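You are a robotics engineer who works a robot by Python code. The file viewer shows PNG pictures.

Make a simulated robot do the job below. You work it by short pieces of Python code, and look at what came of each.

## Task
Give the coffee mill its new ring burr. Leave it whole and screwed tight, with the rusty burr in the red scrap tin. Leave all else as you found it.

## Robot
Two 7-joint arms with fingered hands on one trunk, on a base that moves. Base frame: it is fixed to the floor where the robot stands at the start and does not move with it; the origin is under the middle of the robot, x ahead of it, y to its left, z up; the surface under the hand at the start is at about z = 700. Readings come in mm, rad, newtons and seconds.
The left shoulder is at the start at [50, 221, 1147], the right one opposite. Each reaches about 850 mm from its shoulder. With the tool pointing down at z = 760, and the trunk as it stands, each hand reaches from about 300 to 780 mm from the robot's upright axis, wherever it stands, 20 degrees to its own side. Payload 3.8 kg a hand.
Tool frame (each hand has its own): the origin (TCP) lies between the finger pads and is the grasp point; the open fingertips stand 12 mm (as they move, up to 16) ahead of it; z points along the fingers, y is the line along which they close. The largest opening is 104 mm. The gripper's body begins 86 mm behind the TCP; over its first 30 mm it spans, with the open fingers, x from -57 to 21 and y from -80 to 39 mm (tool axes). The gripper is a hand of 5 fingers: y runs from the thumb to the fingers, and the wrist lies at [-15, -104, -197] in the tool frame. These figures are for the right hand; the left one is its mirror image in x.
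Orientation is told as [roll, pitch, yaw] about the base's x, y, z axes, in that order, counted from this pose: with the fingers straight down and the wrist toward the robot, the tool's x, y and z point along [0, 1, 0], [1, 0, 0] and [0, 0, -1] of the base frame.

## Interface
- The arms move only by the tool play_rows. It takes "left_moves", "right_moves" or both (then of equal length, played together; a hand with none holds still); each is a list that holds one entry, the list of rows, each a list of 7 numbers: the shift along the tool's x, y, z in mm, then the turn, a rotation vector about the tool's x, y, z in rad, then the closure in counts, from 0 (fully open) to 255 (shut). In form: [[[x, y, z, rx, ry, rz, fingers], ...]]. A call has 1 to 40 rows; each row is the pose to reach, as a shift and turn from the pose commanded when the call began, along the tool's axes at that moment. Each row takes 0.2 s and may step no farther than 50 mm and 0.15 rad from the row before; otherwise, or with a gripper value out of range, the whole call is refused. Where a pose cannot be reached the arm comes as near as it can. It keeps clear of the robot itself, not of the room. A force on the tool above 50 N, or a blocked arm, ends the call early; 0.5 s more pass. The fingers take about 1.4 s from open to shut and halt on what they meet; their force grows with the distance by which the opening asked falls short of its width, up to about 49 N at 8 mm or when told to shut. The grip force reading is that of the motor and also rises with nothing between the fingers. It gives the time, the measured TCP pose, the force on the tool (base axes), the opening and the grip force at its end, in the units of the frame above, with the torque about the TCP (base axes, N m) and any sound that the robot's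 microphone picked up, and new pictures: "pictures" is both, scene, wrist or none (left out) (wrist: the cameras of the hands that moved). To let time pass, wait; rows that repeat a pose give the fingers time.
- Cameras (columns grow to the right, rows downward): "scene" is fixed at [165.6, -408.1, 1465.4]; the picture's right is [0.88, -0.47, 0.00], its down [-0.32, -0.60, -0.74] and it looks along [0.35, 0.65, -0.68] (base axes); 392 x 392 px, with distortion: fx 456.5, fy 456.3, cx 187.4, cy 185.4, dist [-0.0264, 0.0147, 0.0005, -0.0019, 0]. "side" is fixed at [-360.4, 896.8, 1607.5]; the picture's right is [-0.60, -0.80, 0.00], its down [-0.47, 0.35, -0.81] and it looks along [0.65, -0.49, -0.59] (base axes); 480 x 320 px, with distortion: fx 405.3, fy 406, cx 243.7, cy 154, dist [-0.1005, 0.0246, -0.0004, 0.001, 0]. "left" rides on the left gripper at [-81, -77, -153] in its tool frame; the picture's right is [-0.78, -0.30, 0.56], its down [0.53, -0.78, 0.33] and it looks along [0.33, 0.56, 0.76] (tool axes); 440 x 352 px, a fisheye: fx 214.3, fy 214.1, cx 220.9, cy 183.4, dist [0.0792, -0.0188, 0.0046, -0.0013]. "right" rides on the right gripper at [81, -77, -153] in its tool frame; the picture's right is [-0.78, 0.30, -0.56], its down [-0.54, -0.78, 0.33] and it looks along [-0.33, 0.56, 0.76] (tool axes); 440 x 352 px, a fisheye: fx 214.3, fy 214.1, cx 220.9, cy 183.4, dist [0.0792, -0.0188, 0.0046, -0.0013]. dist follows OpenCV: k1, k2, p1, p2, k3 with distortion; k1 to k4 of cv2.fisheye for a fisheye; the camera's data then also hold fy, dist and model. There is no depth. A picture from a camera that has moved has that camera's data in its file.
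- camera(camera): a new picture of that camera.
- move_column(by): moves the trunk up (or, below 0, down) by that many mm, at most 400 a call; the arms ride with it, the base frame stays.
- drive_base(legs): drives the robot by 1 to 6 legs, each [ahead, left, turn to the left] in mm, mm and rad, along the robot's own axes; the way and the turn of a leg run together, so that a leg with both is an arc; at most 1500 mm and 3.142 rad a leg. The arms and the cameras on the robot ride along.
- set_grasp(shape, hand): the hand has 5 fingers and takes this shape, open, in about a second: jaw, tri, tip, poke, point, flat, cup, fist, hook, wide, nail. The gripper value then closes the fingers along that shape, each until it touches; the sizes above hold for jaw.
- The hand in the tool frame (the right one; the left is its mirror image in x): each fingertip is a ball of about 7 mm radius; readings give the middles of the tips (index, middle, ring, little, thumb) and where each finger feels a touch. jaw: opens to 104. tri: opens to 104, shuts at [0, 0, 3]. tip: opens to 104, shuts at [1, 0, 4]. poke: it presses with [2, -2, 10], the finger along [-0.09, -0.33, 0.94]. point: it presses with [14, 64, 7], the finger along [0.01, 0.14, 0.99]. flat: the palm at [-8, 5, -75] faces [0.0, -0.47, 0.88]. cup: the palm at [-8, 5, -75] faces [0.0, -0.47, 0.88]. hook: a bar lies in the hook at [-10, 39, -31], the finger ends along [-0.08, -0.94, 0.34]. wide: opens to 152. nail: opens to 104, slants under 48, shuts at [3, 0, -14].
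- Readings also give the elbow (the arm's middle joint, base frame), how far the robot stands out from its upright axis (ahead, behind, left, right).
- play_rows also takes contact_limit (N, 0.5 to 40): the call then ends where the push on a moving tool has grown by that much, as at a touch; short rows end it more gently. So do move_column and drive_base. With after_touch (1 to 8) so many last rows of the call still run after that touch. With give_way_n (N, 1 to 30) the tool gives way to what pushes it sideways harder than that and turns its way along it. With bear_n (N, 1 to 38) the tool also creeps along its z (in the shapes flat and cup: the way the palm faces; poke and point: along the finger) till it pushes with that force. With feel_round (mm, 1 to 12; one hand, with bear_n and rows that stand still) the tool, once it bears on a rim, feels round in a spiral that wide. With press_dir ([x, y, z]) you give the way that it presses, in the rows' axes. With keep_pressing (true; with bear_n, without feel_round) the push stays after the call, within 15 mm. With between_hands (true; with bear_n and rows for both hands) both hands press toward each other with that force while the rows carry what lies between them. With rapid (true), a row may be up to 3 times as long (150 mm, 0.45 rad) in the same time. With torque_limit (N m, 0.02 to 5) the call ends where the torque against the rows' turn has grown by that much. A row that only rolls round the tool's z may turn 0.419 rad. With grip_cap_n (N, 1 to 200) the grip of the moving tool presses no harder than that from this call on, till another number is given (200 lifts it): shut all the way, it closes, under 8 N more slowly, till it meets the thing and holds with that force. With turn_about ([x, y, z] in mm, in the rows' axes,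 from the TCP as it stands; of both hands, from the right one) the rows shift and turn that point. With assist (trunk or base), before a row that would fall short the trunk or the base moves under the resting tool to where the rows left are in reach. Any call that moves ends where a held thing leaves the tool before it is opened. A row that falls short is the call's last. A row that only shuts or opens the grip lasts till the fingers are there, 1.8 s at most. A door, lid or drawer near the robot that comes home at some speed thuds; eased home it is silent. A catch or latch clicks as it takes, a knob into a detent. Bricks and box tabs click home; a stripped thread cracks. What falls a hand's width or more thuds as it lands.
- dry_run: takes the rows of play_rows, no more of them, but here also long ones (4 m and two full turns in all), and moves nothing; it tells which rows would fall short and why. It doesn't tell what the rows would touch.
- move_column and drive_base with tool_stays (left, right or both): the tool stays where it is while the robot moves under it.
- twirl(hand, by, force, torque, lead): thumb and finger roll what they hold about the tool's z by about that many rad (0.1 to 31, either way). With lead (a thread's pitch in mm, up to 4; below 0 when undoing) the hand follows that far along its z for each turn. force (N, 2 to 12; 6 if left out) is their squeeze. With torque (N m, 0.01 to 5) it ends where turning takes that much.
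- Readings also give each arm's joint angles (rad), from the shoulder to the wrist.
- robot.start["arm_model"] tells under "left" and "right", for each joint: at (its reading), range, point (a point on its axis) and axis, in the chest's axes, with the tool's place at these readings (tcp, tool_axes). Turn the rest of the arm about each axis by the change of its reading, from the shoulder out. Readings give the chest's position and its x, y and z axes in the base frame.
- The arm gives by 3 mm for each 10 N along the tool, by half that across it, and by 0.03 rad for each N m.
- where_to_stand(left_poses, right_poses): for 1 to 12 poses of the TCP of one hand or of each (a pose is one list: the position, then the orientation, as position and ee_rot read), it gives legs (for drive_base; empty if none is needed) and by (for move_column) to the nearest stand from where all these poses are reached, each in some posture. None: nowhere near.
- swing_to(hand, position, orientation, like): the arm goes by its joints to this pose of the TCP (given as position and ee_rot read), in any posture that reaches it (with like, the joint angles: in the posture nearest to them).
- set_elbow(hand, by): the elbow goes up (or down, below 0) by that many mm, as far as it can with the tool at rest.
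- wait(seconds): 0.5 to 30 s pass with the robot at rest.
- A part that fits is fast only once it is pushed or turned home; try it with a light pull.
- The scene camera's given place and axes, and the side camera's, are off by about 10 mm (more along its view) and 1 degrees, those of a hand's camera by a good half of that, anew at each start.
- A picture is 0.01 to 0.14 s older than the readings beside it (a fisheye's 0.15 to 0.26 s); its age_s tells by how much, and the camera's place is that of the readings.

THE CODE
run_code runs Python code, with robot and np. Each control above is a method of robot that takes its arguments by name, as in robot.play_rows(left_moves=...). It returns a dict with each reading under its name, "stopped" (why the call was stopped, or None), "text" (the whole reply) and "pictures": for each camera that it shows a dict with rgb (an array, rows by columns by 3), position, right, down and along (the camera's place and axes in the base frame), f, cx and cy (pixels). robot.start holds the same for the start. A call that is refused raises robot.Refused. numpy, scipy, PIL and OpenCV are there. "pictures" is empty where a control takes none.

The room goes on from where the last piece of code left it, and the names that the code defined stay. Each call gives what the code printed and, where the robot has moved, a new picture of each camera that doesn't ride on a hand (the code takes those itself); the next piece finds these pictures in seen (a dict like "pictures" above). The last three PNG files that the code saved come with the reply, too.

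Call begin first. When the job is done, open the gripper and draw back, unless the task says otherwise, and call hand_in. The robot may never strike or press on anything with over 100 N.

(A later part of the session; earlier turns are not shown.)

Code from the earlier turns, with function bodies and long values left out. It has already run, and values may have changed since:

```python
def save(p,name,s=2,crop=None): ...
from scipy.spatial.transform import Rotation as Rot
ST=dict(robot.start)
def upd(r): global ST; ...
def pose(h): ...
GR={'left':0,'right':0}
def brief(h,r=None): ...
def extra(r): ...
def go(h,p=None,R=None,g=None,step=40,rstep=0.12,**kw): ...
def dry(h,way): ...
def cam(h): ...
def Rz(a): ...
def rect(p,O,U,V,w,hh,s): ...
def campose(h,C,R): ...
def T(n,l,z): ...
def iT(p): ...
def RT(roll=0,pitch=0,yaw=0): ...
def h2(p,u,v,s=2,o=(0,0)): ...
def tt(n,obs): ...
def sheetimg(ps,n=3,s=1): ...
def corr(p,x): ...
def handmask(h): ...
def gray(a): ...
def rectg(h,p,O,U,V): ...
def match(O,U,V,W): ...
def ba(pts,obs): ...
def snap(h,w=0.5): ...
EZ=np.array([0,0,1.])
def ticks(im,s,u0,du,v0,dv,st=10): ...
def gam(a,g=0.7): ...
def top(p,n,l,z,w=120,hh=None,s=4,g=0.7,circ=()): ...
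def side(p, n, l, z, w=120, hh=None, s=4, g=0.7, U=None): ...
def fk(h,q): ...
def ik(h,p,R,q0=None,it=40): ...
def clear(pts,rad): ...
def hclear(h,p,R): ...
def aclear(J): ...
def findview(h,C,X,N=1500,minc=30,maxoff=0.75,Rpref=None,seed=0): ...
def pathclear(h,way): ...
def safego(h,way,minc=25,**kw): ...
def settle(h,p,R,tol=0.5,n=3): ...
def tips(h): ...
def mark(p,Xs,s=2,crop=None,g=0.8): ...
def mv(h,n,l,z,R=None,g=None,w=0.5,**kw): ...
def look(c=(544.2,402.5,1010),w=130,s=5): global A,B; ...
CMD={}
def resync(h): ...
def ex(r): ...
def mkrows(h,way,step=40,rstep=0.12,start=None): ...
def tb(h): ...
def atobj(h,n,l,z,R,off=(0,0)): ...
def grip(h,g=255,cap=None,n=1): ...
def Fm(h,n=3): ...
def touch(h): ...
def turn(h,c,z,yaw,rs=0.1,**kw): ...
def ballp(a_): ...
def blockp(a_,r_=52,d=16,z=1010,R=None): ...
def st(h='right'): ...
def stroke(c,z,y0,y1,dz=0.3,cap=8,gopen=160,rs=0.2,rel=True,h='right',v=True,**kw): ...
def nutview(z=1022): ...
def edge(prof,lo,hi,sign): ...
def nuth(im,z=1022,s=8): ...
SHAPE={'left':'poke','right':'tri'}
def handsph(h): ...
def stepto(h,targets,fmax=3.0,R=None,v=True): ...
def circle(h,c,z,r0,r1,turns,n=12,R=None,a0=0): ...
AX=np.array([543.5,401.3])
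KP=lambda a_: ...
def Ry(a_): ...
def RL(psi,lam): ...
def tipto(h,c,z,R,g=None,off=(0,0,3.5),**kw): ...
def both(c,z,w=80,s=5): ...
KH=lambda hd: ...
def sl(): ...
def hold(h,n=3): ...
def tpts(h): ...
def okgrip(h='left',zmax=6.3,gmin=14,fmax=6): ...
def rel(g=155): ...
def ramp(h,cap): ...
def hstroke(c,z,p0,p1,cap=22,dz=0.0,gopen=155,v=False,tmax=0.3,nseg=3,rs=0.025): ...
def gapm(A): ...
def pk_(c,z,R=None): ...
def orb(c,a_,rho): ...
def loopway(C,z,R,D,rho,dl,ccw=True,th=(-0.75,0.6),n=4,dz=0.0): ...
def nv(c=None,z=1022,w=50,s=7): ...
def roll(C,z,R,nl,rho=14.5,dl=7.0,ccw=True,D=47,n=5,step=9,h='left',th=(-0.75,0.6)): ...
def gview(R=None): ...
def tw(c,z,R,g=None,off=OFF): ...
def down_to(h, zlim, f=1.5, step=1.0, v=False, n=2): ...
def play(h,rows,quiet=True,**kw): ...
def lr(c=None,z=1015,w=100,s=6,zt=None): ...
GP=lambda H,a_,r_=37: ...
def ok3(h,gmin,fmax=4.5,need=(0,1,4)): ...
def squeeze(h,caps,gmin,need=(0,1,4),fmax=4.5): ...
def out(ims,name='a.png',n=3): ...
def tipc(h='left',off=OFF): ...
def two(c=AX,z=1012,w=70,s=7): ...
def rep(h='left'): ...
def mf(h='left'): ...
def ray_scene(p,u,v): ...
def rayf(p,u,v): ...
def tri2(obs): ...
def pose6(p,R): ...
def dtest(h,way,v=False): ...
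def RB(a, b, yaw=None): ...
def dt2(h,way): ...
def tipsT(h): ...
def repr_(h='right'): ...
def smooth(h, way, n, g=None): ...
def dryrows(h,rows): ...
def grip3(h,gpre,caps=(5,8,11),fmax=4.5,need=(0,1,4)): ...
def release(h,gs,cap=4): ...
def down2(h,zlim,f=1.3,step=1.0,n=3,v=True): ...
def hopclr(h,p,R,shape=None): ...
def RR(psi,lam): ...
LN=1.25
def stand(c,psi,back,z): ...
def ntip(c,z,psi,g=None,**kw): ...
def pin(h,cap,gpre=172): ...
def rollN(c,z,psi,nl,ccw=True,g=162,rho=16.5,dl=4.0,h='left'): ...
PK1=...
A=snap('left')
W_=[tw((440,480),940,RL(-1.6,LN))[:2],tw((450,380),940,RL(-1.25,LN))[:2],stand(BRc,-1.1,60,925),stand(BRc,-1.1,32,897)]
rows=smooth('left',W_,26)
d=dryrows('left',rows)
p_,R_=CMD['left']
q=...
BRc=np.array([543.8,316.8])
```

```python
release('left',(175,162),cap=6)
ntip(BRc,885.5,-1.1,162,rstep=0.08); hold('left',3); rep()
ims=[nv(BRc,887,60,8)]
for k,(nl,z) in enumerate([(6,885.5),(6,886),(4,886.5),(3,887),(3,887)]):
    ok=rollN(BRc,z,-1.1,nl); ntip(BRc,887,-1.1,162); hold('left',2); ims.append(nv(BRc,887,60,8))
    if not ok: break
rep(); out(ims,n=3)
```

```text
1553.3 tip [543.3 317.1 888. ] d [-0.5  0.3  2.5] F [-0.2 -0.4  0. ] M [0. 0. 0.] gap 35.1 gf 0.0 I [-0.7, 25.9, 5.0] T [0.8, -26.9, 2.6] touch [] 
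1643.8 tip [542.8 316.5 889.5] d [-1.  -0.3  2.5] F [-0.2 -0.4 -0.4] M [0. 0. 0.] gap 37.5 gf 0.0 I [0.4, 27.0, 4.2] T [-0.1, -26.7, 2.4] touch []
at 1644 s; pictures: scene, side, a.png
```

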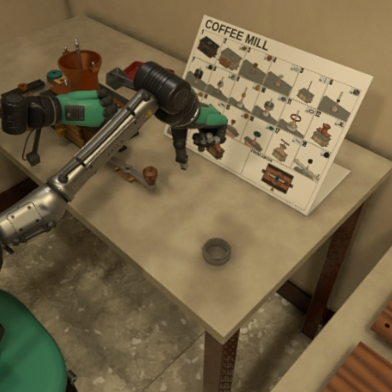

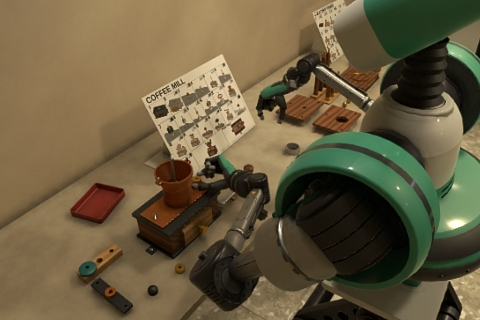

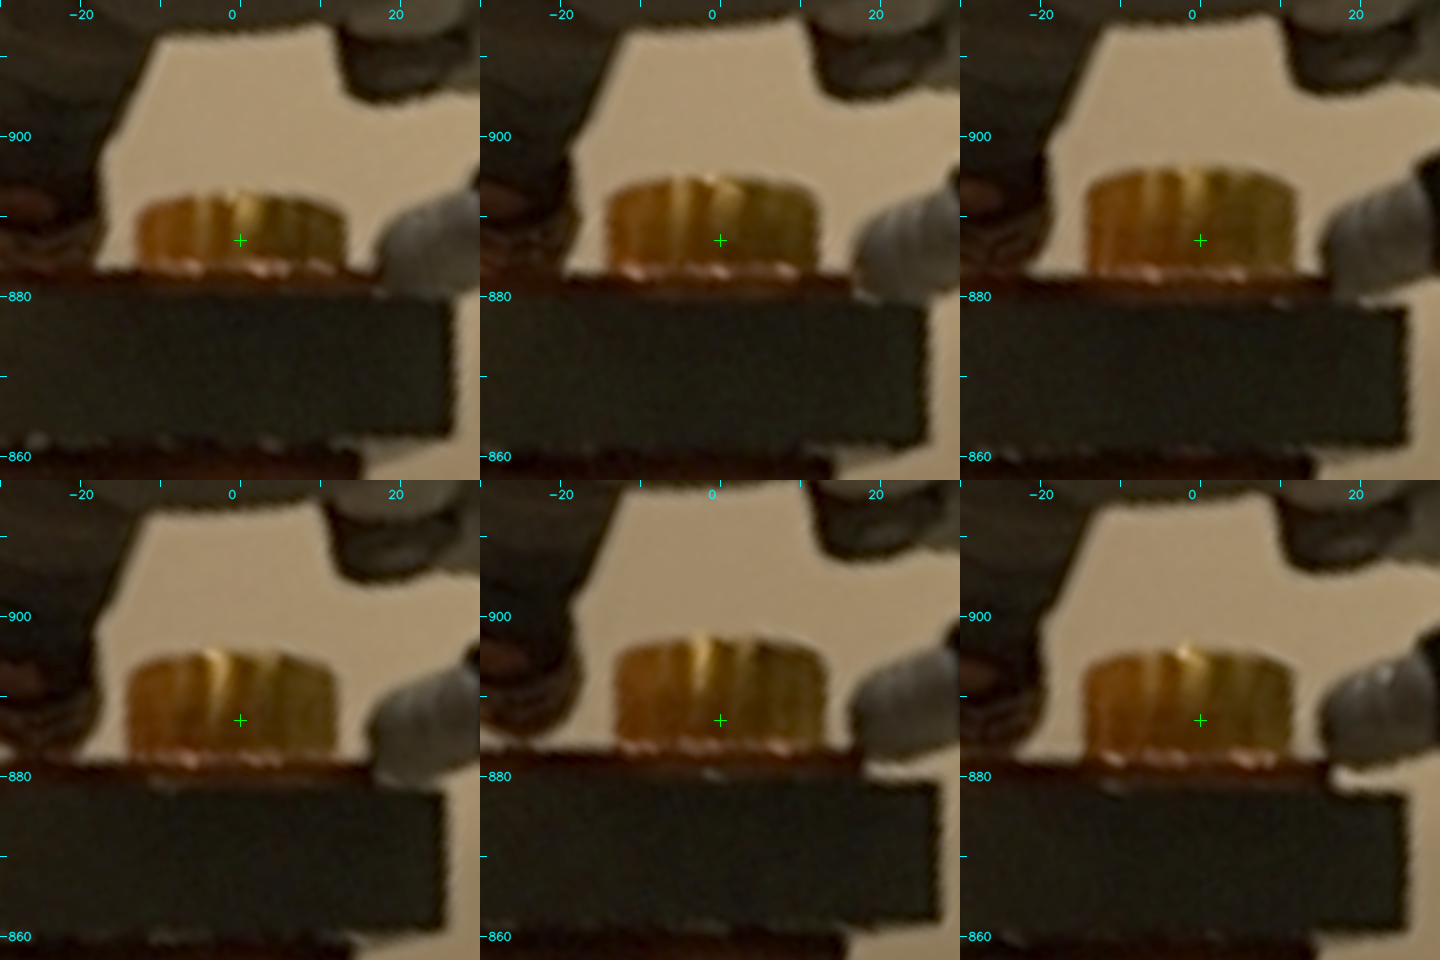

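```python
BRc=np.array([543.8,317.2]); PSR=-1.15
ntip(BRc,887.5,PSR,162,rstep=0.08); hold('left',2); rep()
if pin('left',12):
    rep(); NR=dict(tip=tipc(),cmd=(BRc.copy(),887.5,PSR),touch=tpts('left'))
    ntip(BRc,892,PSR,step=1.5); hold('left',4); print(mf()); ims=[nv(BRc,890,60,9)]
    if mf()[2]>-2.2:
        ntip(BRc,908,PSR,step=2); hold('left',4); rep(); ims.append(nv(BRc,898,60,9))
        t=tpts('left')
        if t[0] is not None and t[4] is not None and abs(t[0][0]-t[4][0])<3 and mf()[2]>-2:
            PK2=np.array([432.0,325.0])
            W_=[tw((490,320),912,RL(-1.15,LN))[:2],tw(PK2,905,RL(-1.15,LN))[:2],tw(PK2,795,RL(-1.15,LN))[:2]]
            rows=smooth('left',W_,26); d=dryrows('left',rows); print(d)
            if 'every row' in d:
                play('left',rows); hold('left',2); rep(); print(ST['left_joint angles'])
    out(ims)
```

```text
1645.0 tip [542.8 317.3 890.7] d [-1.   0.1  3.2] F [ 0.1 -0.3 -0.6] M [-0.  0.  0.] gap 37.5 gf 0.1 I [0.4, 27.0, 4.2] T [-0.1, -26.7, 2.4] touch [] 
1649.6 tip [542.9 317.5 890. ] d [-0.9  0.3  2.5] F [-1.5 -2.5  1.3] M [-0.  0.  0.] gap 24.5 gf 12.4 I [0.8, 16.9, 4.4] T [-0.2, -19.8, 1.9] touch [(0, [0.2, 13.2, 4.4]), (4, [0.5, -13.2, 2.4])] 
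[-1.7 -1.2 -1.5]
1655.0 tip [543.1 317.3 910. ] d [-0.7  0.1  2. ] F [-0.3  0.7 -1.3] M [-0.  0.  0.] gap 23.7 gf 12.1 I [0.8, 16.9, 4.4] T [-0.8, -18.8, 1.6] touch [(0, [-0.2, 13.4, 3.9]), (4, [-1.3, -13.9, 2.5])] 
every row is in reach
1661.1 tip [431.5 323.7 797.3] d [-0.5 -1.3  2.3] F [-0.1  0.3 -0.5] M [0. 0. 0.] gap 23.6 gf 12.1 I [0.8, 16.9, 4.4] T [1.7, -19.4, 1.6] touch [(0, [-0.1, 12.7, 4.1]), (4, [0.8, -12.7, 2.0])] 
[0.51, 0.185, -1.576, 1.388, -0.951, -1.1, 0.445]
at 1661 s; pictures: scene, side, a.png
```

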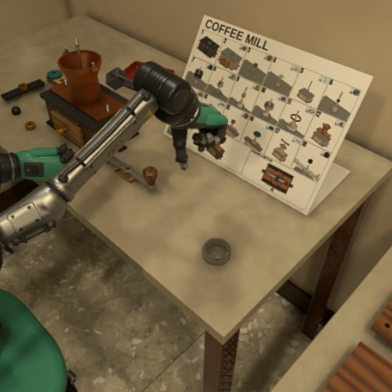

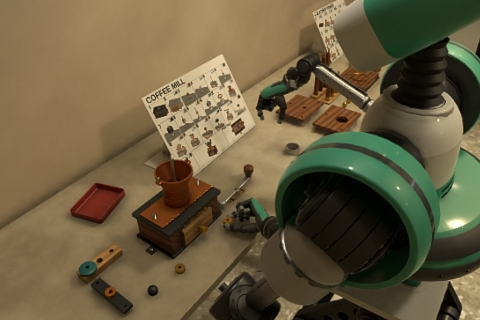

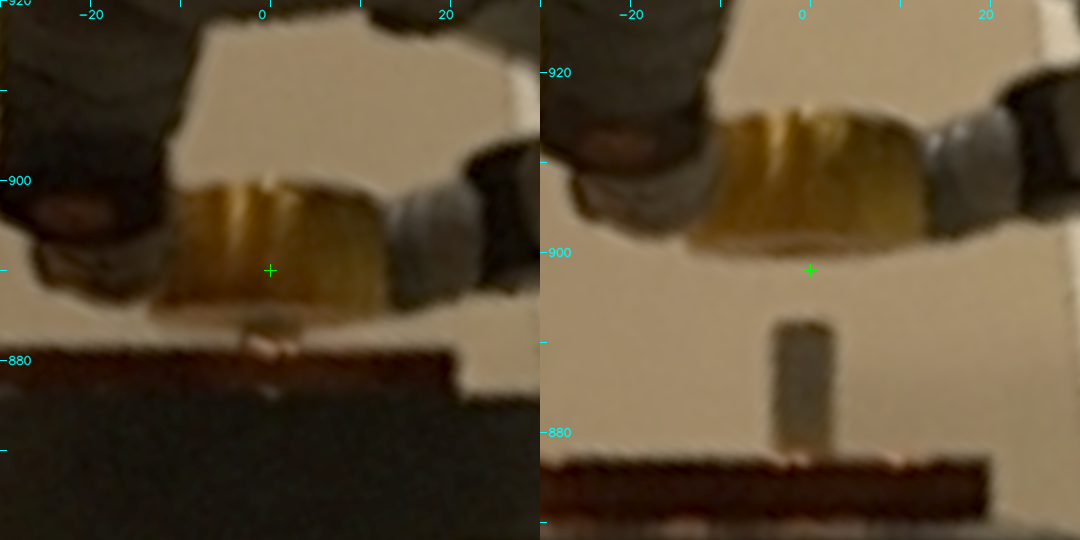

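```python
ntip(PK2,789,-1.15,step=2); 
down2('left',780,f=1.5); rep(); NRP=dict(tip=tipc(),cmdp=CMD['left'][0].copy(),R=CMD['left'][1].copy())
go('left',CMD['left'][0]+EZ*0.7,CMD['left'][1],None)
release('left',(182,160),cap=4); rep()
ntip(PK2,830,-1.15,step=5); ntip(PK2,900,-1.15,step=15); hold('left',1)
A=snap('left'); ims=[top(A,*PK2,792,80,80,7)]
W_=[tw((440,420),980,RL(-1.0,0.8))[:2],(T(520,520,1080),RT(0,0,-0.2)),(T(600,490,1060),RT(0,0,-0.1))]
rows=smooth('left',W_,26); d=dryrows('left',rows); print(d)
if 'every row' in d:
    play('left',rows); hold('left',1); A=snap('left'); print(iT(A['position'])); ims.append(top(A,*AX,922,110,110,5)); save(A,'l.png',2)
out(ims)
```

```text
touch: cmd z 784.8 F [-0.   0.1  3. ] F0 -0.42 [(790.0, -0.77), (789.6, -0.92), (788.7, -0.42), (788.7, -0.01), (788.2, 2.97)]
1667.7 tip [433.1 325.8 787.4] d [1.1 0.8 3.4] F [0.2 0.6 2.8] M [-0. -0. -0.] gap 23.6 gf 11.7 I [0.2, 18.0, 4.0] T [0.8, -17.5, 1.6] touch [(0, [0.3, 13.0, 3.6]), (4, [0.4, -13.0, 1.8])] 
1671.4 tip [432.5 324.8 787. ] d [ 0.5 -0.2  2.3] F [ 0.4 -0.6  1.1] M [0. 0. 0.] gap 37.0 gf 0.0 I [0.1, 26.6, 4.6] T [0.0, -29.4, 2.7] touch [(4, [-6.2, -29.0, 5.7])] 
every row is in reach
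[ 510.2  415.7 1213.4]
at 1682 s; pictures: scene, side, l.png, a.png
```

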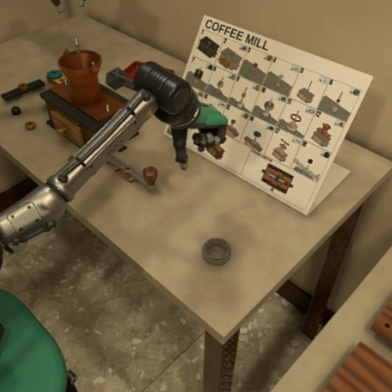

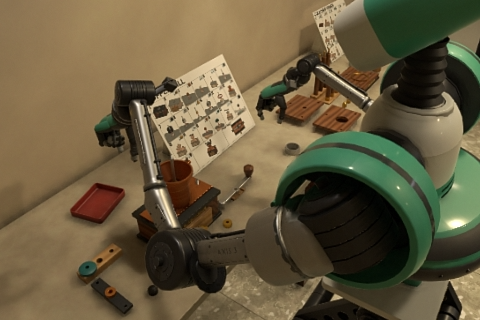

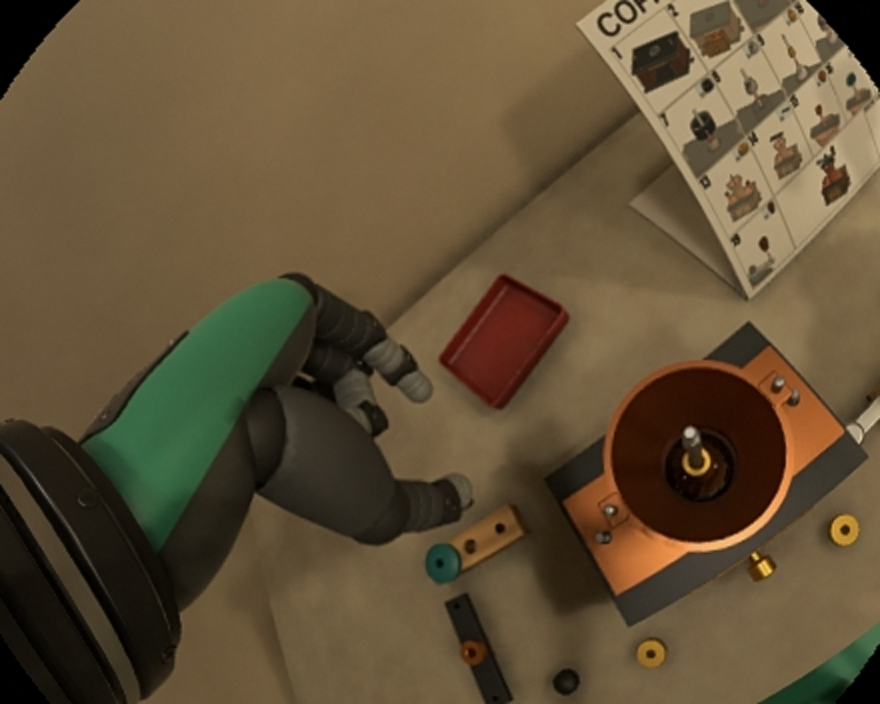

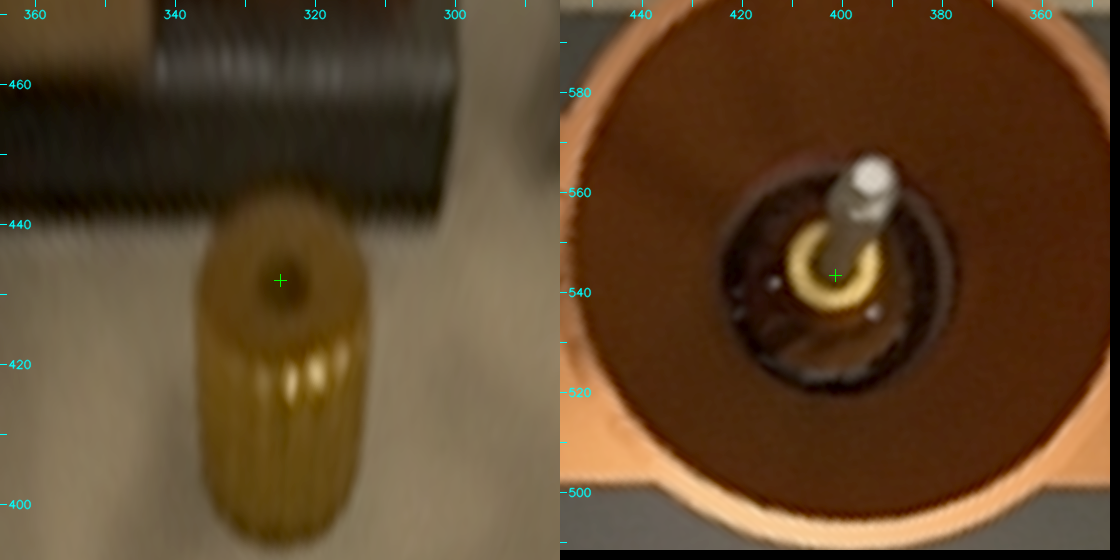

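```python
VS2=(T(545,600,960),RT(0.1,-0.85,-0.15))
rows=smooth('left',[(T(570,600,1040),RT(0,-0.4,-0.1)),VS2],16); print(dryrows('left',rows)); play('left',rows); hold('left',1)
r=robot.set_grasp(shape='tri',hand='right'); upd(r); resync('right'); GR['right']=0; SHAPE['right']='tri'
RH0=RT(0,0,0.15)
rows=smooth('right',[(T(510,100,1050),RH0),(T(530,300,1080),RH0),(T(543.5,401.5,1075),RH0)],24); d=dryrows('right',rows); print(d)
play('right',rows); hold('right',1)
go('right',T(543.5,401.5,995),RH0,0,step=10); hold('right',3); repr_(); print([tipsT('right')[i] for i in (0,1,2,3,4)])
A=snap('left'); B=snap('right',0); out([top(B,*AX,975,150,150,4,circ=(48,)),side(A,*AX,960,200,200,3)]); print(iT(A['position']),iT(B['position']))
```

```text
every row is in reach
every row is in reach
1695.1 tcp [542.9 401.8 996.2] d [-0.6  0.3  1.2] mF [0.1 0.5 0.2] M [-0.03, 0.0, -0.02] gap 99.1 gf 0.0 tips [[9.0, 59.2, 2.7], [-9.2, 59.0, 3.9], [-0.5, -58.6, 1.4]] 
     touch [] 
[array([600.1, 419.4, 993.3]), array([602.6, 401.4, 992.1]), array([ 540. ,  376.1, 1051.2]), array([ 541. ,  365.3, 1059. ]), array([485. , 392.8, 995. ])]
[371.6 526.  994.1] [ 457.3  474.3 1144.7]
at 1696 s; pictures: scene, side, a.png
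```

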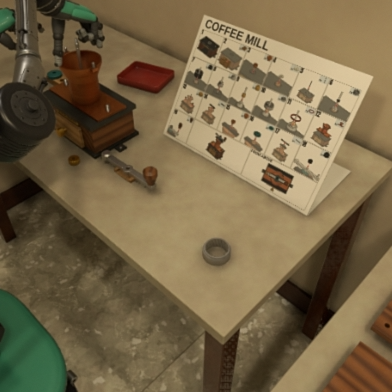

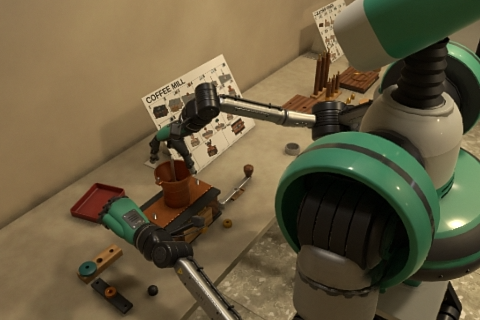

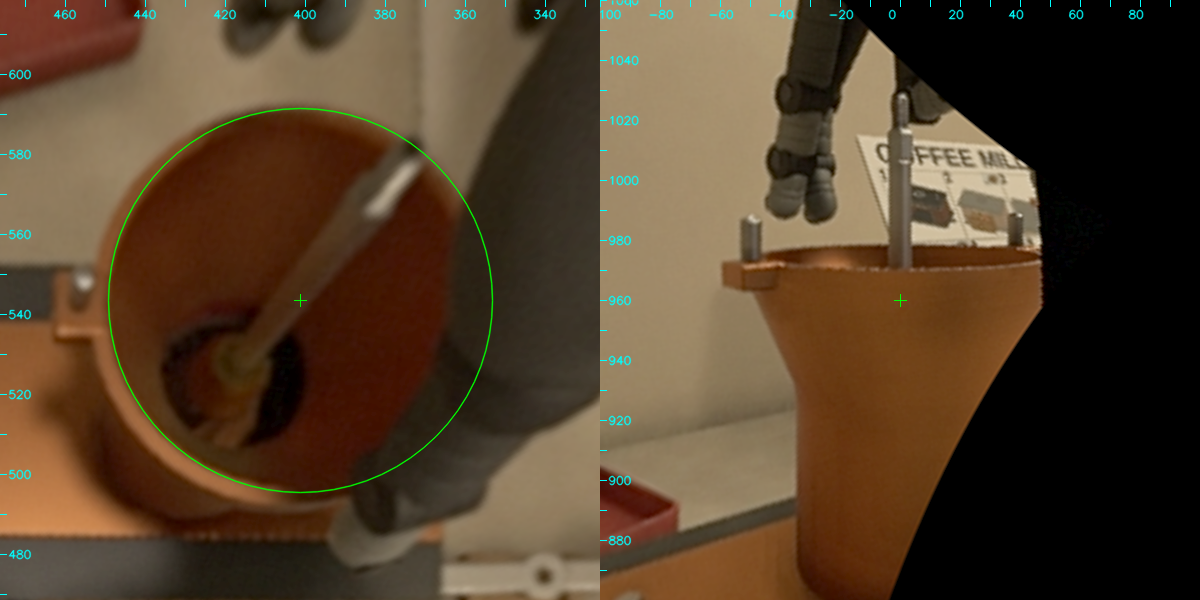

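```python
VS2=(T(535,585,950),RT(0.1,-0.85,-0.6)); rows=smooth('left',[VS2],8); print(dryrows('left',rows)); play('left',rows); hold('left',1)
HCc=np.array([544.3,401.5])
for z in (984,979,974,969,964):
    go('right',T(*HCc,z),RH0,0,step=3); hold('right',3); print(z,iT(pose('right')[0]),mf('right'),[(k,t) for k,t in enumerate(tpts('right')) if t is not None])
    if np.linalg.norm(mf('right'))>4: break
A=snap('left'); B=snap('right',0); out([top(B,*AX,975,150,150,4,circ=(50,)),side(A,*AX,960,200,200,3)])
```

```text
every row is in reach
984 [544.6 400.9 985.9] [ 0.1  0.  -0.1] []
979 [545.4 401.2 981.4] [ 0.  -0.2  0.1] []
974 [544.6 402.8 974.7] [ 0.1 -0.4  0.1] []
969 [544.6 401.4 970.1] [ 0.2 -0.2  0.1] []
964 [543.6 401.3 966.4] [1.3 0.3 2.1] [(0, [9.0, 48.7, -9.8])]
at 1707 s; pictures: scene, side, a.png
```

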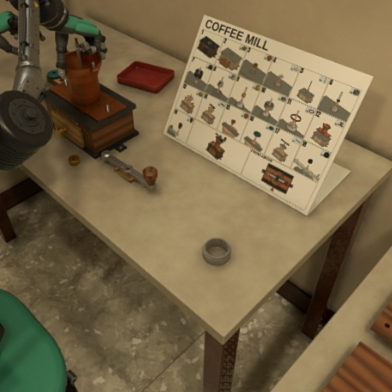

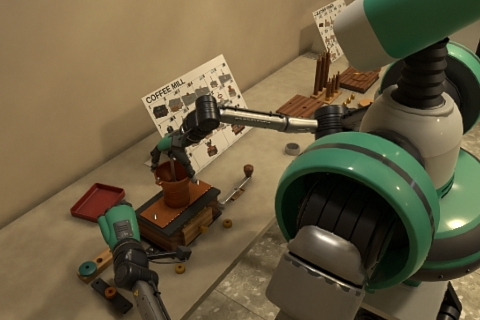

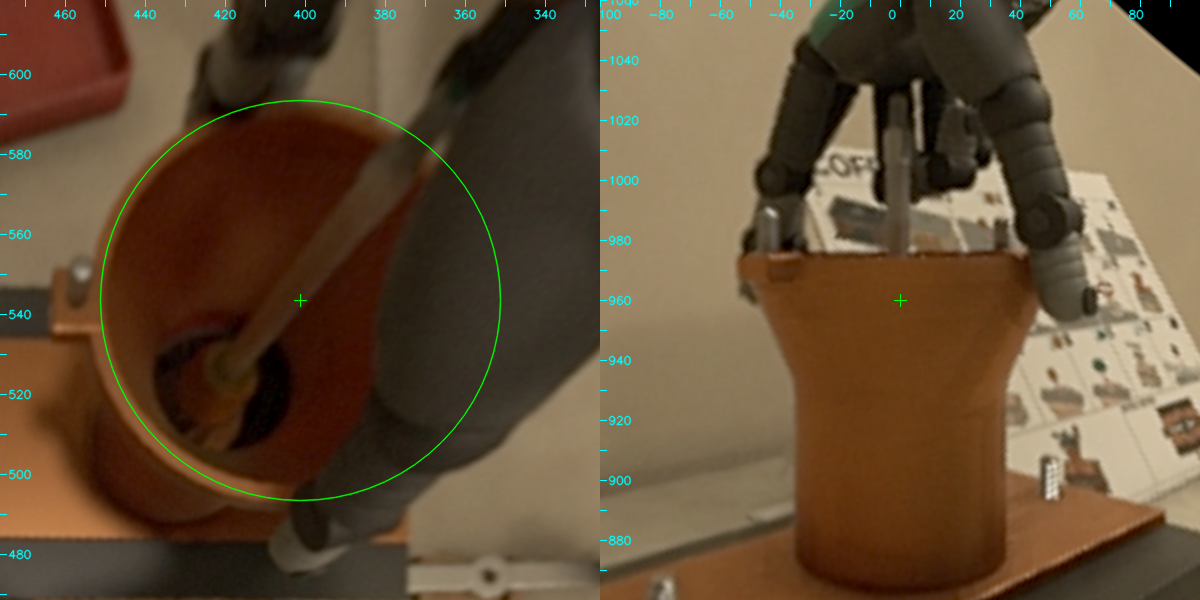

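```python
go('right',T(*HCc,1000),RH0,0,step=5); go('right',T(*HCc,1065),RH0,0,step=12); hold('right',1); repr_()
def RN(psi,lam): return RT(0,0,psi)@Ry(lam)
for psi in (-1.1,-0.8,-0.5):
    q=np.array(ST['right_joint angles'])
    for tg in ((500,370,1080),(543.5,401.3,1075),(543.5,401.3,912),(580,40,1000),(580,40,817)):
        q,e,J=ik('right',T(*tg),RN(psi,1.05),q,it=80); print(psi,tg,np.round(q,2),round(e,3),iT(J[3][0]),aclear(J))
print(robot.start['arm_model']['right']['range'])
```

```text
1711.0 tcp [ 544.5  401.4 1065.3] d [ 0.2 -0.1  0.3] mF [-0.2  0.2  0.1] M [-0.01, -0.02, 0.01] gap 98.1 gf 0.0 tips [[7.8, 53.8, 4.7], [-9.2, 59.0, 3.9], [0.1, -59.5, 2.5]] 
     touch [] 
-1.1 (500, 370, 1080) [ 0.4  0.2 -0.8  2.1 -0.6 -1.6  2.1] 0.0 [137.5 147.2 995. ] (np.float64(205.54680725981035), 'hop')
-1.1 (543.5, 401.3, 1075) [ 0.5  0.1 -0.8  1.9 -0.6 -1.5  2.2] 0.0 [ 165.4  177.5 1007.4] (np.float64(169.96769409765733), 'hop')
-1.1 (543.5, 401.3, 912) [ 0.3  0.1 -0.9  1.6 -0.8 -1.2  2.5] 0.0 [125.1 161.5 989. ] (np.float64(102.91981194055649), 'hop')
-1.1 (580, 40, 1000) [ 0.1  1.  -0.3  1.9 -0.  -0.8  2.4] 0.0 [  67.2  -67.5 1101.5] (np.float64(214.38611737296077), 'crankp')
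-1.1 (580, 40, 817) [ 0.1  0.6 -0.3  1.4 -0.6 -0.4  2.6] 0.0 [  67.3   18.2 1018.5] (np.float64(69.22734471008891), 'table')
-0.8 (500, 370, 1080) [ 0.3  0.3 -0.6  2.2 -0.3 -1.3  1.9] 0.0 [111.9 113.4 990.7] (np.float64(203.33832972072508), 'hop')
-0.8 (543.5, 401.3, 1075) [ 0.4  0.2 -0.7  2.  -0.3 -1.3  1.9] 0.0 [145.  143.9 998.6] (np.float64(166.07242771804468), 'hop')
-0.8 (543.5, 401.3, 912) [ 0.2  0.2 -0.7  1.7 -0.6 -0.9  2.2] 0.0 [ 93.7 136.8 981.4] (np.float64(97.3074314632774), 'hop')
-0.8 (580, 40, 1000) [ 0.1  1.1 -0.3  1.8  0.4 -0.4  2. ] 0.0 [  63.   -87.4 1134.5] (np.float64(231.4278875688654), 'crankp')
-0.8 (580, 40, 817) [ 0.2  0.7 -0.4  1.2  0.1 -0.   1.9] 0.001 [  81.7  -12.1 1043.8] (np.float64(69.36580120142298), 'table')
-0.5 (500, 370, 1080) [ 0.2  0.3 -0.5  2.2  0.1 -1.1  1.6] 0.0 [102.7  87.4 994.8] (np.float64(200.25052521549665), 'hop')
-0.5 (543.5, 401.3, 1075) [ 0.4  0.2 -0.5  2.   0.1 -1.1  1.6] 0.0 [ 139.1  117.9 1000.2] (np.float64(158.91847747258026), 'hop')
-0.5 (543.5, 401.3, 912) [ 0.2  0.2 -0.6  1.7 -0.1 -0.6  1.6] 0.0 [ 85.7 122.9 981.6] (np.float64(86.69810790172002), 'hop')
-0.5 (580, 40, 1000) [ 0.5  1.3 -0.7  1.6  2.  -0.2  0.4] 0.0 [  87.8  -99.3 1175.6] (np.float64(210.29300182347367), 'sheet')
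-0.5 (580, 40, 817) [ 0.3  0.7 -0.3  1.   2.2 -0.5 -0.4] 0.0 [ 113.1    1.4 1043.5] (np.float64(69.2490972540943), 'table')
[[-1.15192, 2.96706], [-0.40143, 2.56563], [-2.56563, 2.56563], [0.03491, 2.51327], [-2.86234, 2.86234], [-2.00713, 2.00713], [-3.00197, 3.00197]]
at 1711 s; pictures: scene, side
```

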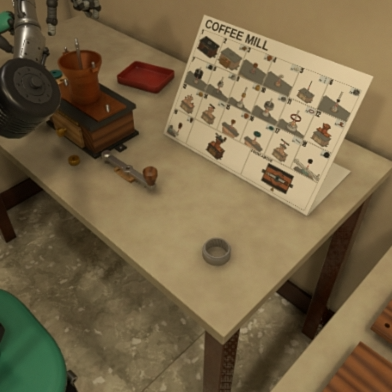

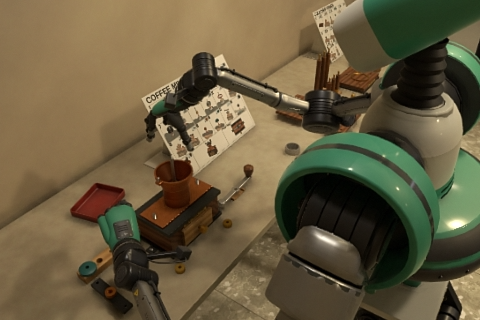

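```python
PH=-1.0; RHp=RN(PH,1.05); uz=np.array([np.cos(PH+np.pi/2),np.sin(PH+np.pi/2)])
W_=[(T(470,330,1070),RN(-0.4,0.4)),(T(*(AX-uz*110),1000),RHp),(T(*(AX-uz*80),925),RHp)]
rows=smooth('right',W_,24); d=dryrows('right',rows); print(d)
if 'every row' in d:
    play('right',rows); hold('right',1); repr_(); print(ST['right_joint angles'])
    for back,z in ((45,920),(20,918),(8,915)):
        go('right',T(*(AX-uz*back),z),RHp,0,step=6); hold('right',3); print(back,iT(pose('right')[0]),mf('right'),[(k,t) for k,t in enumerate(tpts('right')) if t is not None])
        if np.linalg.norm(mf('right'))>2.5: break
A=snap('left'); B=snap('right',0); out([side(A,*AX,940,200,200,3.5)]); save(B,'r.png',2); print(tipsT('right'))
```

```text
every row is in reach
1716.4 tcp [475.3 357.9 926.2] d [-0.9 -0.2  1.2] mF [-0.2 -0.4 -0.5] M [0.01, -0.03, 0.02] gap 98.1 gf 0.0 tips [[7.8, 53.8, 4.7], [-9.2, 59.0, 3.9], [0.1, -59.5, 2.5]] 
     touch [] 
[0.066, 0.309, -0.801, 1.96, -0.785, -1.152, 2.393]
45 [506.5 376.2 921.2] [ 0.2  0.2 -0. ] []
20 [525.  391.2 919.7] [ 0.   0.1 -0.1] []
8 [535.4 397.6 916.1] [-0.2 -0.2 -0.2] []
[array([571. , 356.3, 920.4]), array([566., 347., 906.]), array([481. , 371. , 921.7]), array([470.5, 365.1, 916.2]), array([505.5, 448.9, 914.9])]
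at 1723 s; pictures: scene, side, a.png, r.png
```

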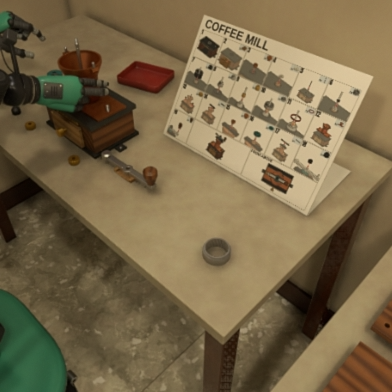

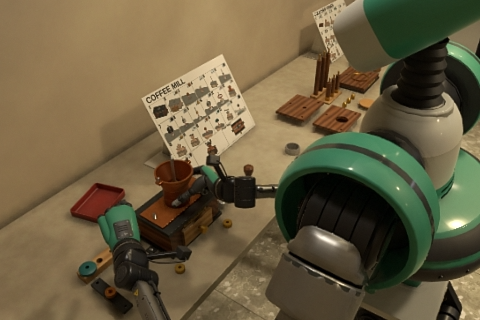

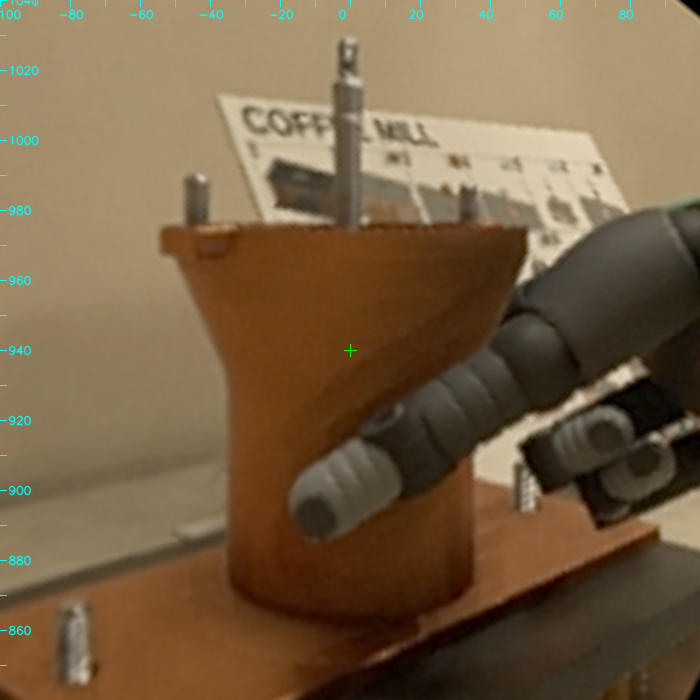

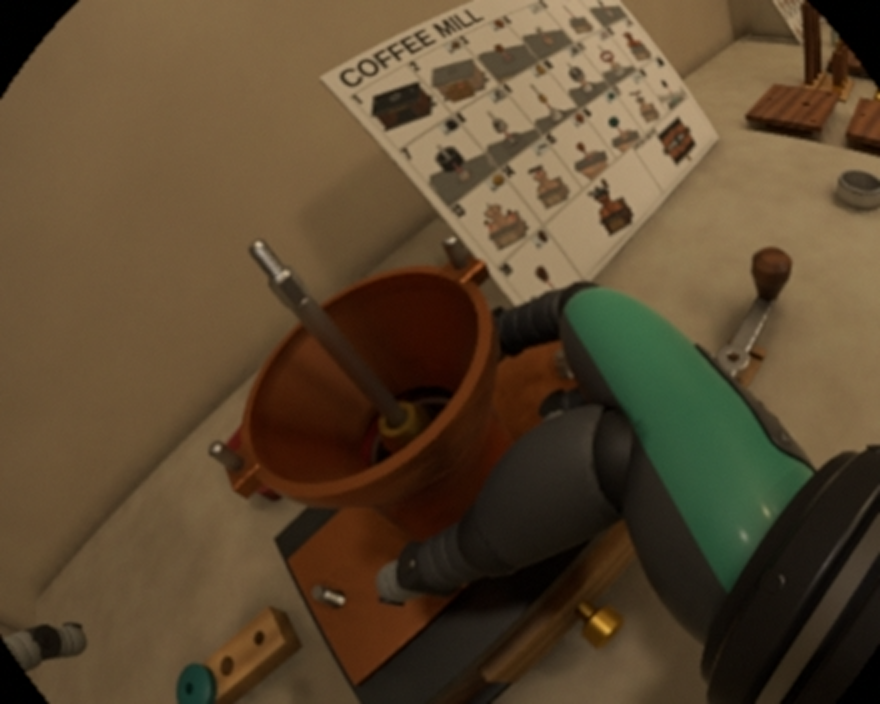

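```python
HG=AX+uz*1.5
go('right',T(*HG,913),RHp,0,step=3); hold('right',3); repr_()
if np.linalg.norm(mf('right'))<2.5 and grip3('right',60,(5,9,16),fmax=6):
    HOP=dict(tcp=iT(pose('right')[0]),R=pose('right')[1].copy(),cmd=iT(CMD['right'][0]),touch=tpts('right'))
    A0=snap('left',0); B0=snap('right',0); HOP['A']=A0; HOP['B']=B0
    for z in (916,919):
        go('right',T(*HG,z),RHp,None,step=1.5); hold('right',3); repr_()
    A=snap('left',0); out([side(A0,*AX,930,200,200,3.5),side(A,*AX,930,200,200,3.5)])
```

```text
1725.1 tcp [545.1 402.4 914.5] d [0.4 0.3 1.5] mF [-0.2 -0.2  0.2] M [0.06, -0.02, -0.02] gap 98.1 gf 0.1 tips [[7.8, 53.8, 4.7], [-9.2, 59.0, 3.9], [0.1, -59.5, 2.5]] 
     touch [] 
1731.8 tcp [545.4 402.4 914.2] d [0.6 0.3 1.2] mF [ 0.9 -0.3  0.1] M [-0.01, 0.01, 0.11] gap 63.0 gf 16.2 tips [[8.8, 37.4, 3.5], [-9.1, 38.0, 4.4], [0.4, -41.2, 3.2]] 
     touch [(0, [7.4, 33.1, 1.7]), (1, [-8.8, 33.1, 3.5]), (4, [0.1, -36.0, 3.2])] 
1733.0 tcp [546.3 402.3 915.5] d [ 1.5  0.2 -0.5] mF [-0.   0.3 -4.3] M [-0.01, 0.04, -0.04] gap 62.7 gf 16.4 tips [[8.8, 37.4, 3.5], [-9.0, 37.7, 3.3], [-0.7, -40.2, 2.8]] 
     touch [(0, [7.8, 33.2, 2.2]), (1, [-8.3, 33.2, 3.6]), (4, [-0.8, -36.6, 2.9])] 
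1734.4 tcp [545.8 401.4 917.7] d [ 1.  -0.7 -1.3] mF [ 0.1 -0.2 -5.2] M [-0.04, -0.01, 0.04] gap 62.9 gf 15.8 tips [[8.3, 36.4, 4.0], [-8.8, 37.7, 3.6], [-0.7, -40.2, 2.8]] 
     touch [(0, [6.8, 32.9, 2.4]), (1, [-9.0, 32.7, 4.9]), (4, [-0.4, -36.6, 2.6])]
at 1734 s; pictures: scene, side, a.png
```

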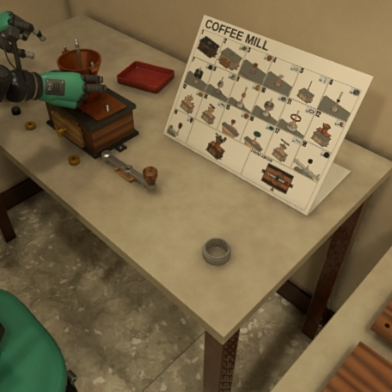

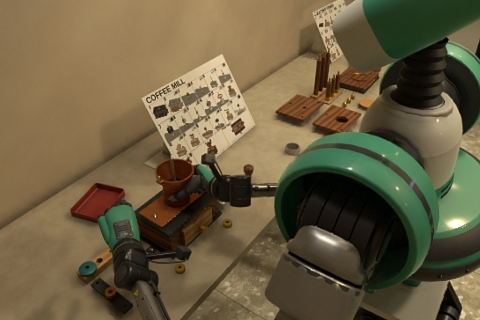

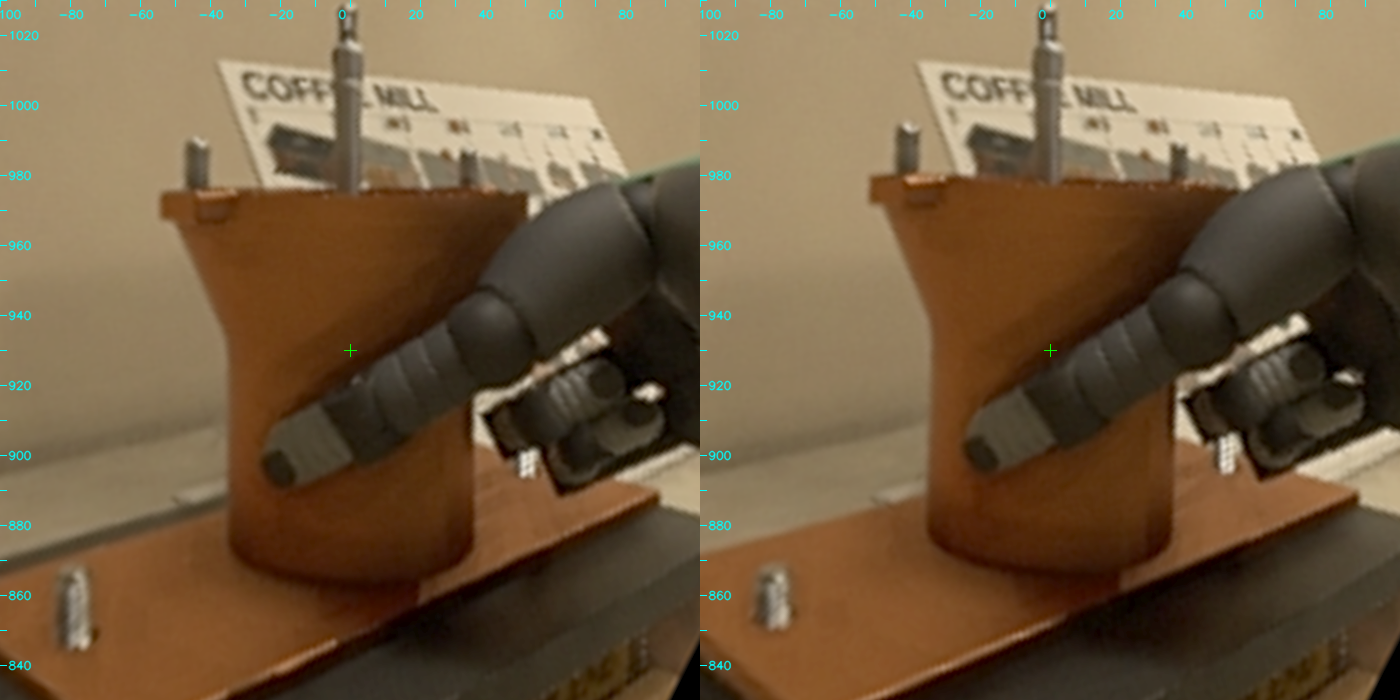

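```python
ims=[]
for z in (926,935,950,970):
    go('right',T(*HG,z),RHp,None,step=3); hold('right',3); print(z,iT(pose('right')[0]),mf('right'),[(k,t) for k,t in enumerate(tpts('right')) if t is not None])
    if z in (935,970): ims.append(side(snap('left',0),*AX,950,200,200,3.5))
    if mf('right')[2]<-7.5 or np.linalg.norm(mf('right')[:2])>4: break
out(ims)
```

```text
926 [546.3 401.5 925.5] [-0.4  0.1 -5.5] [(0, [7.2, 33.0, 1.3]), (1, [-9.3, 33.1, 4.3]), (4, [-0.9, -36.2, 3.1])]
935 [544.4 402.  936.4] [ 0.   0.2 -5.4] [(0, [6.4, 33.7, 1.5]), (1, [-8.8, 33.1, 3.9]), (4, [0.1, -35.6, 3.1])]
950 [545.2 400.8 951.5] [-0.2 -0.2 -5.7] [(0, [6.8, 32.1, 0.4]), (1, [-9.4, 33.5, 3.5]), (4, [-0.3, -36.0, 3.0])]
970 [544.6 401.7 971.2] [-0.2 -0.2 -5.4] [(0, [6.4, 32.3, 1.2]), (1, [-9.3, 33.0, 4.0]), (4, [-0.3, -36.6, 3.1])]
at 1743 s; pictures: scene, side, a.png
```

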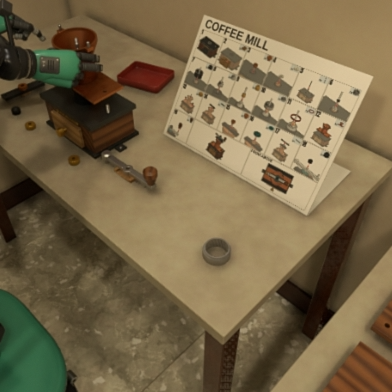

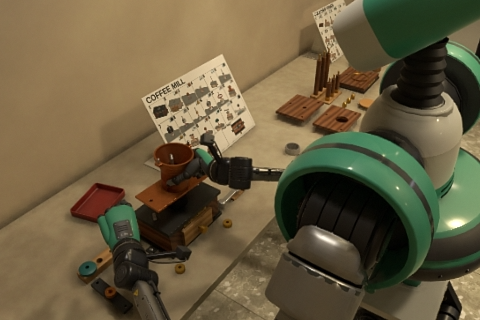

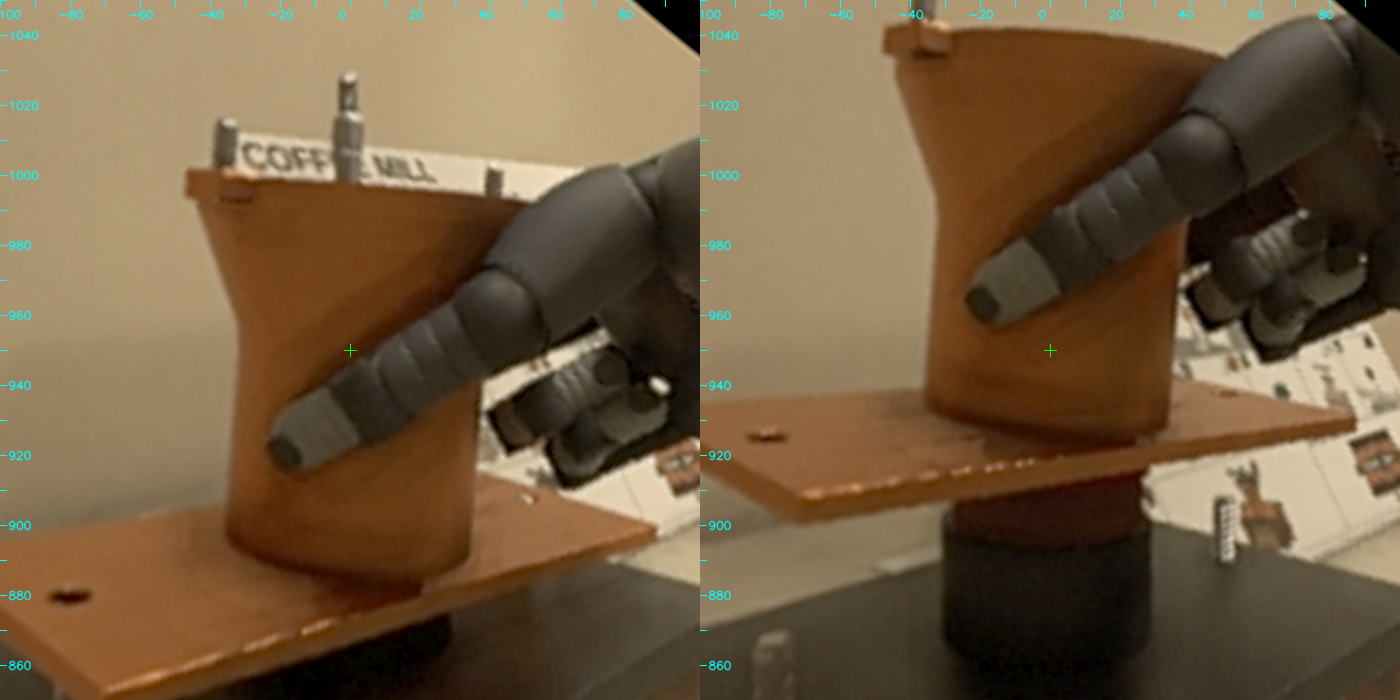

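```python
for z in (1020,1088):
    go('right',T(*HG,z),RHp,None,step=8); hold('right',3); print(z,iT(pose('right')[0]),mf('right'),[(k,t) for k,t in enumerate(tpts('right')) if t is not None])
A=snap('left',0); ims=[side(A,*AX,970,220,220,3.2)]
if -6.5<mf('right')[2]<-4 and all(tpts('right')[k] is not None for k in (0,1,4)):
    HP=np.array([585.0,35.0]); RHq=RN(-1.15,1.10)
    W_=[(T(530,250,1088),RHp),(T(540,100,1000),RHq),(T(*HP,920),RHq),(T(*HP,835),RHq)]
    rows=smooth('right',W_,36); d=dryrows('right',rows); print(d)
    if 'every row' in d:
        play('right',rows); hold('right',3); repr_(); print(ST['right_joint angles'])
out(ims); B=snap('right',0); save(B,'r.png',2)
```

```text
1020 [ 544.1  399.8 1020.2] [-0.2  0.3 -5.7] [(0, [7.1, 31.7, 1.2]), (1, [-8.6, 32.4, 4.0]), (4, [0.4, -35.9, 3.0])]
1088 [ 545.3  401.8 1089.2] [-0.4  0.1 -5.5] [(0, [7.0, 32.0, 1.2]), (1, [-9.2, 32.1, 4.2]), (4, [1.3, -36.3, 2.8])]
every row is in reach
1756.4 tcp [583.7  35.  836.4] d [-1.3  0.   1.4] mF [ 0.1  0.4 -5.2] M [0.03, 0.0, 0.01] gap 61.8 gf 16.4 tips [[7.9, 35.5, 4.2], [-10.0, 37.0, 4.3], [-0.1, -41.0, 3.3]] 
     touch [(0, [7.3, 31.8, 1.5]), (1, [-9.9, 33.0, 4.6]), (4, [-0.3, -36.3, 3.0])] 
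[0.077, 0.548, -0.26, 1.415, -0.613, -0.433, 2.567]
at 1756 s; pictures: scene, side, a.png, r.png
```

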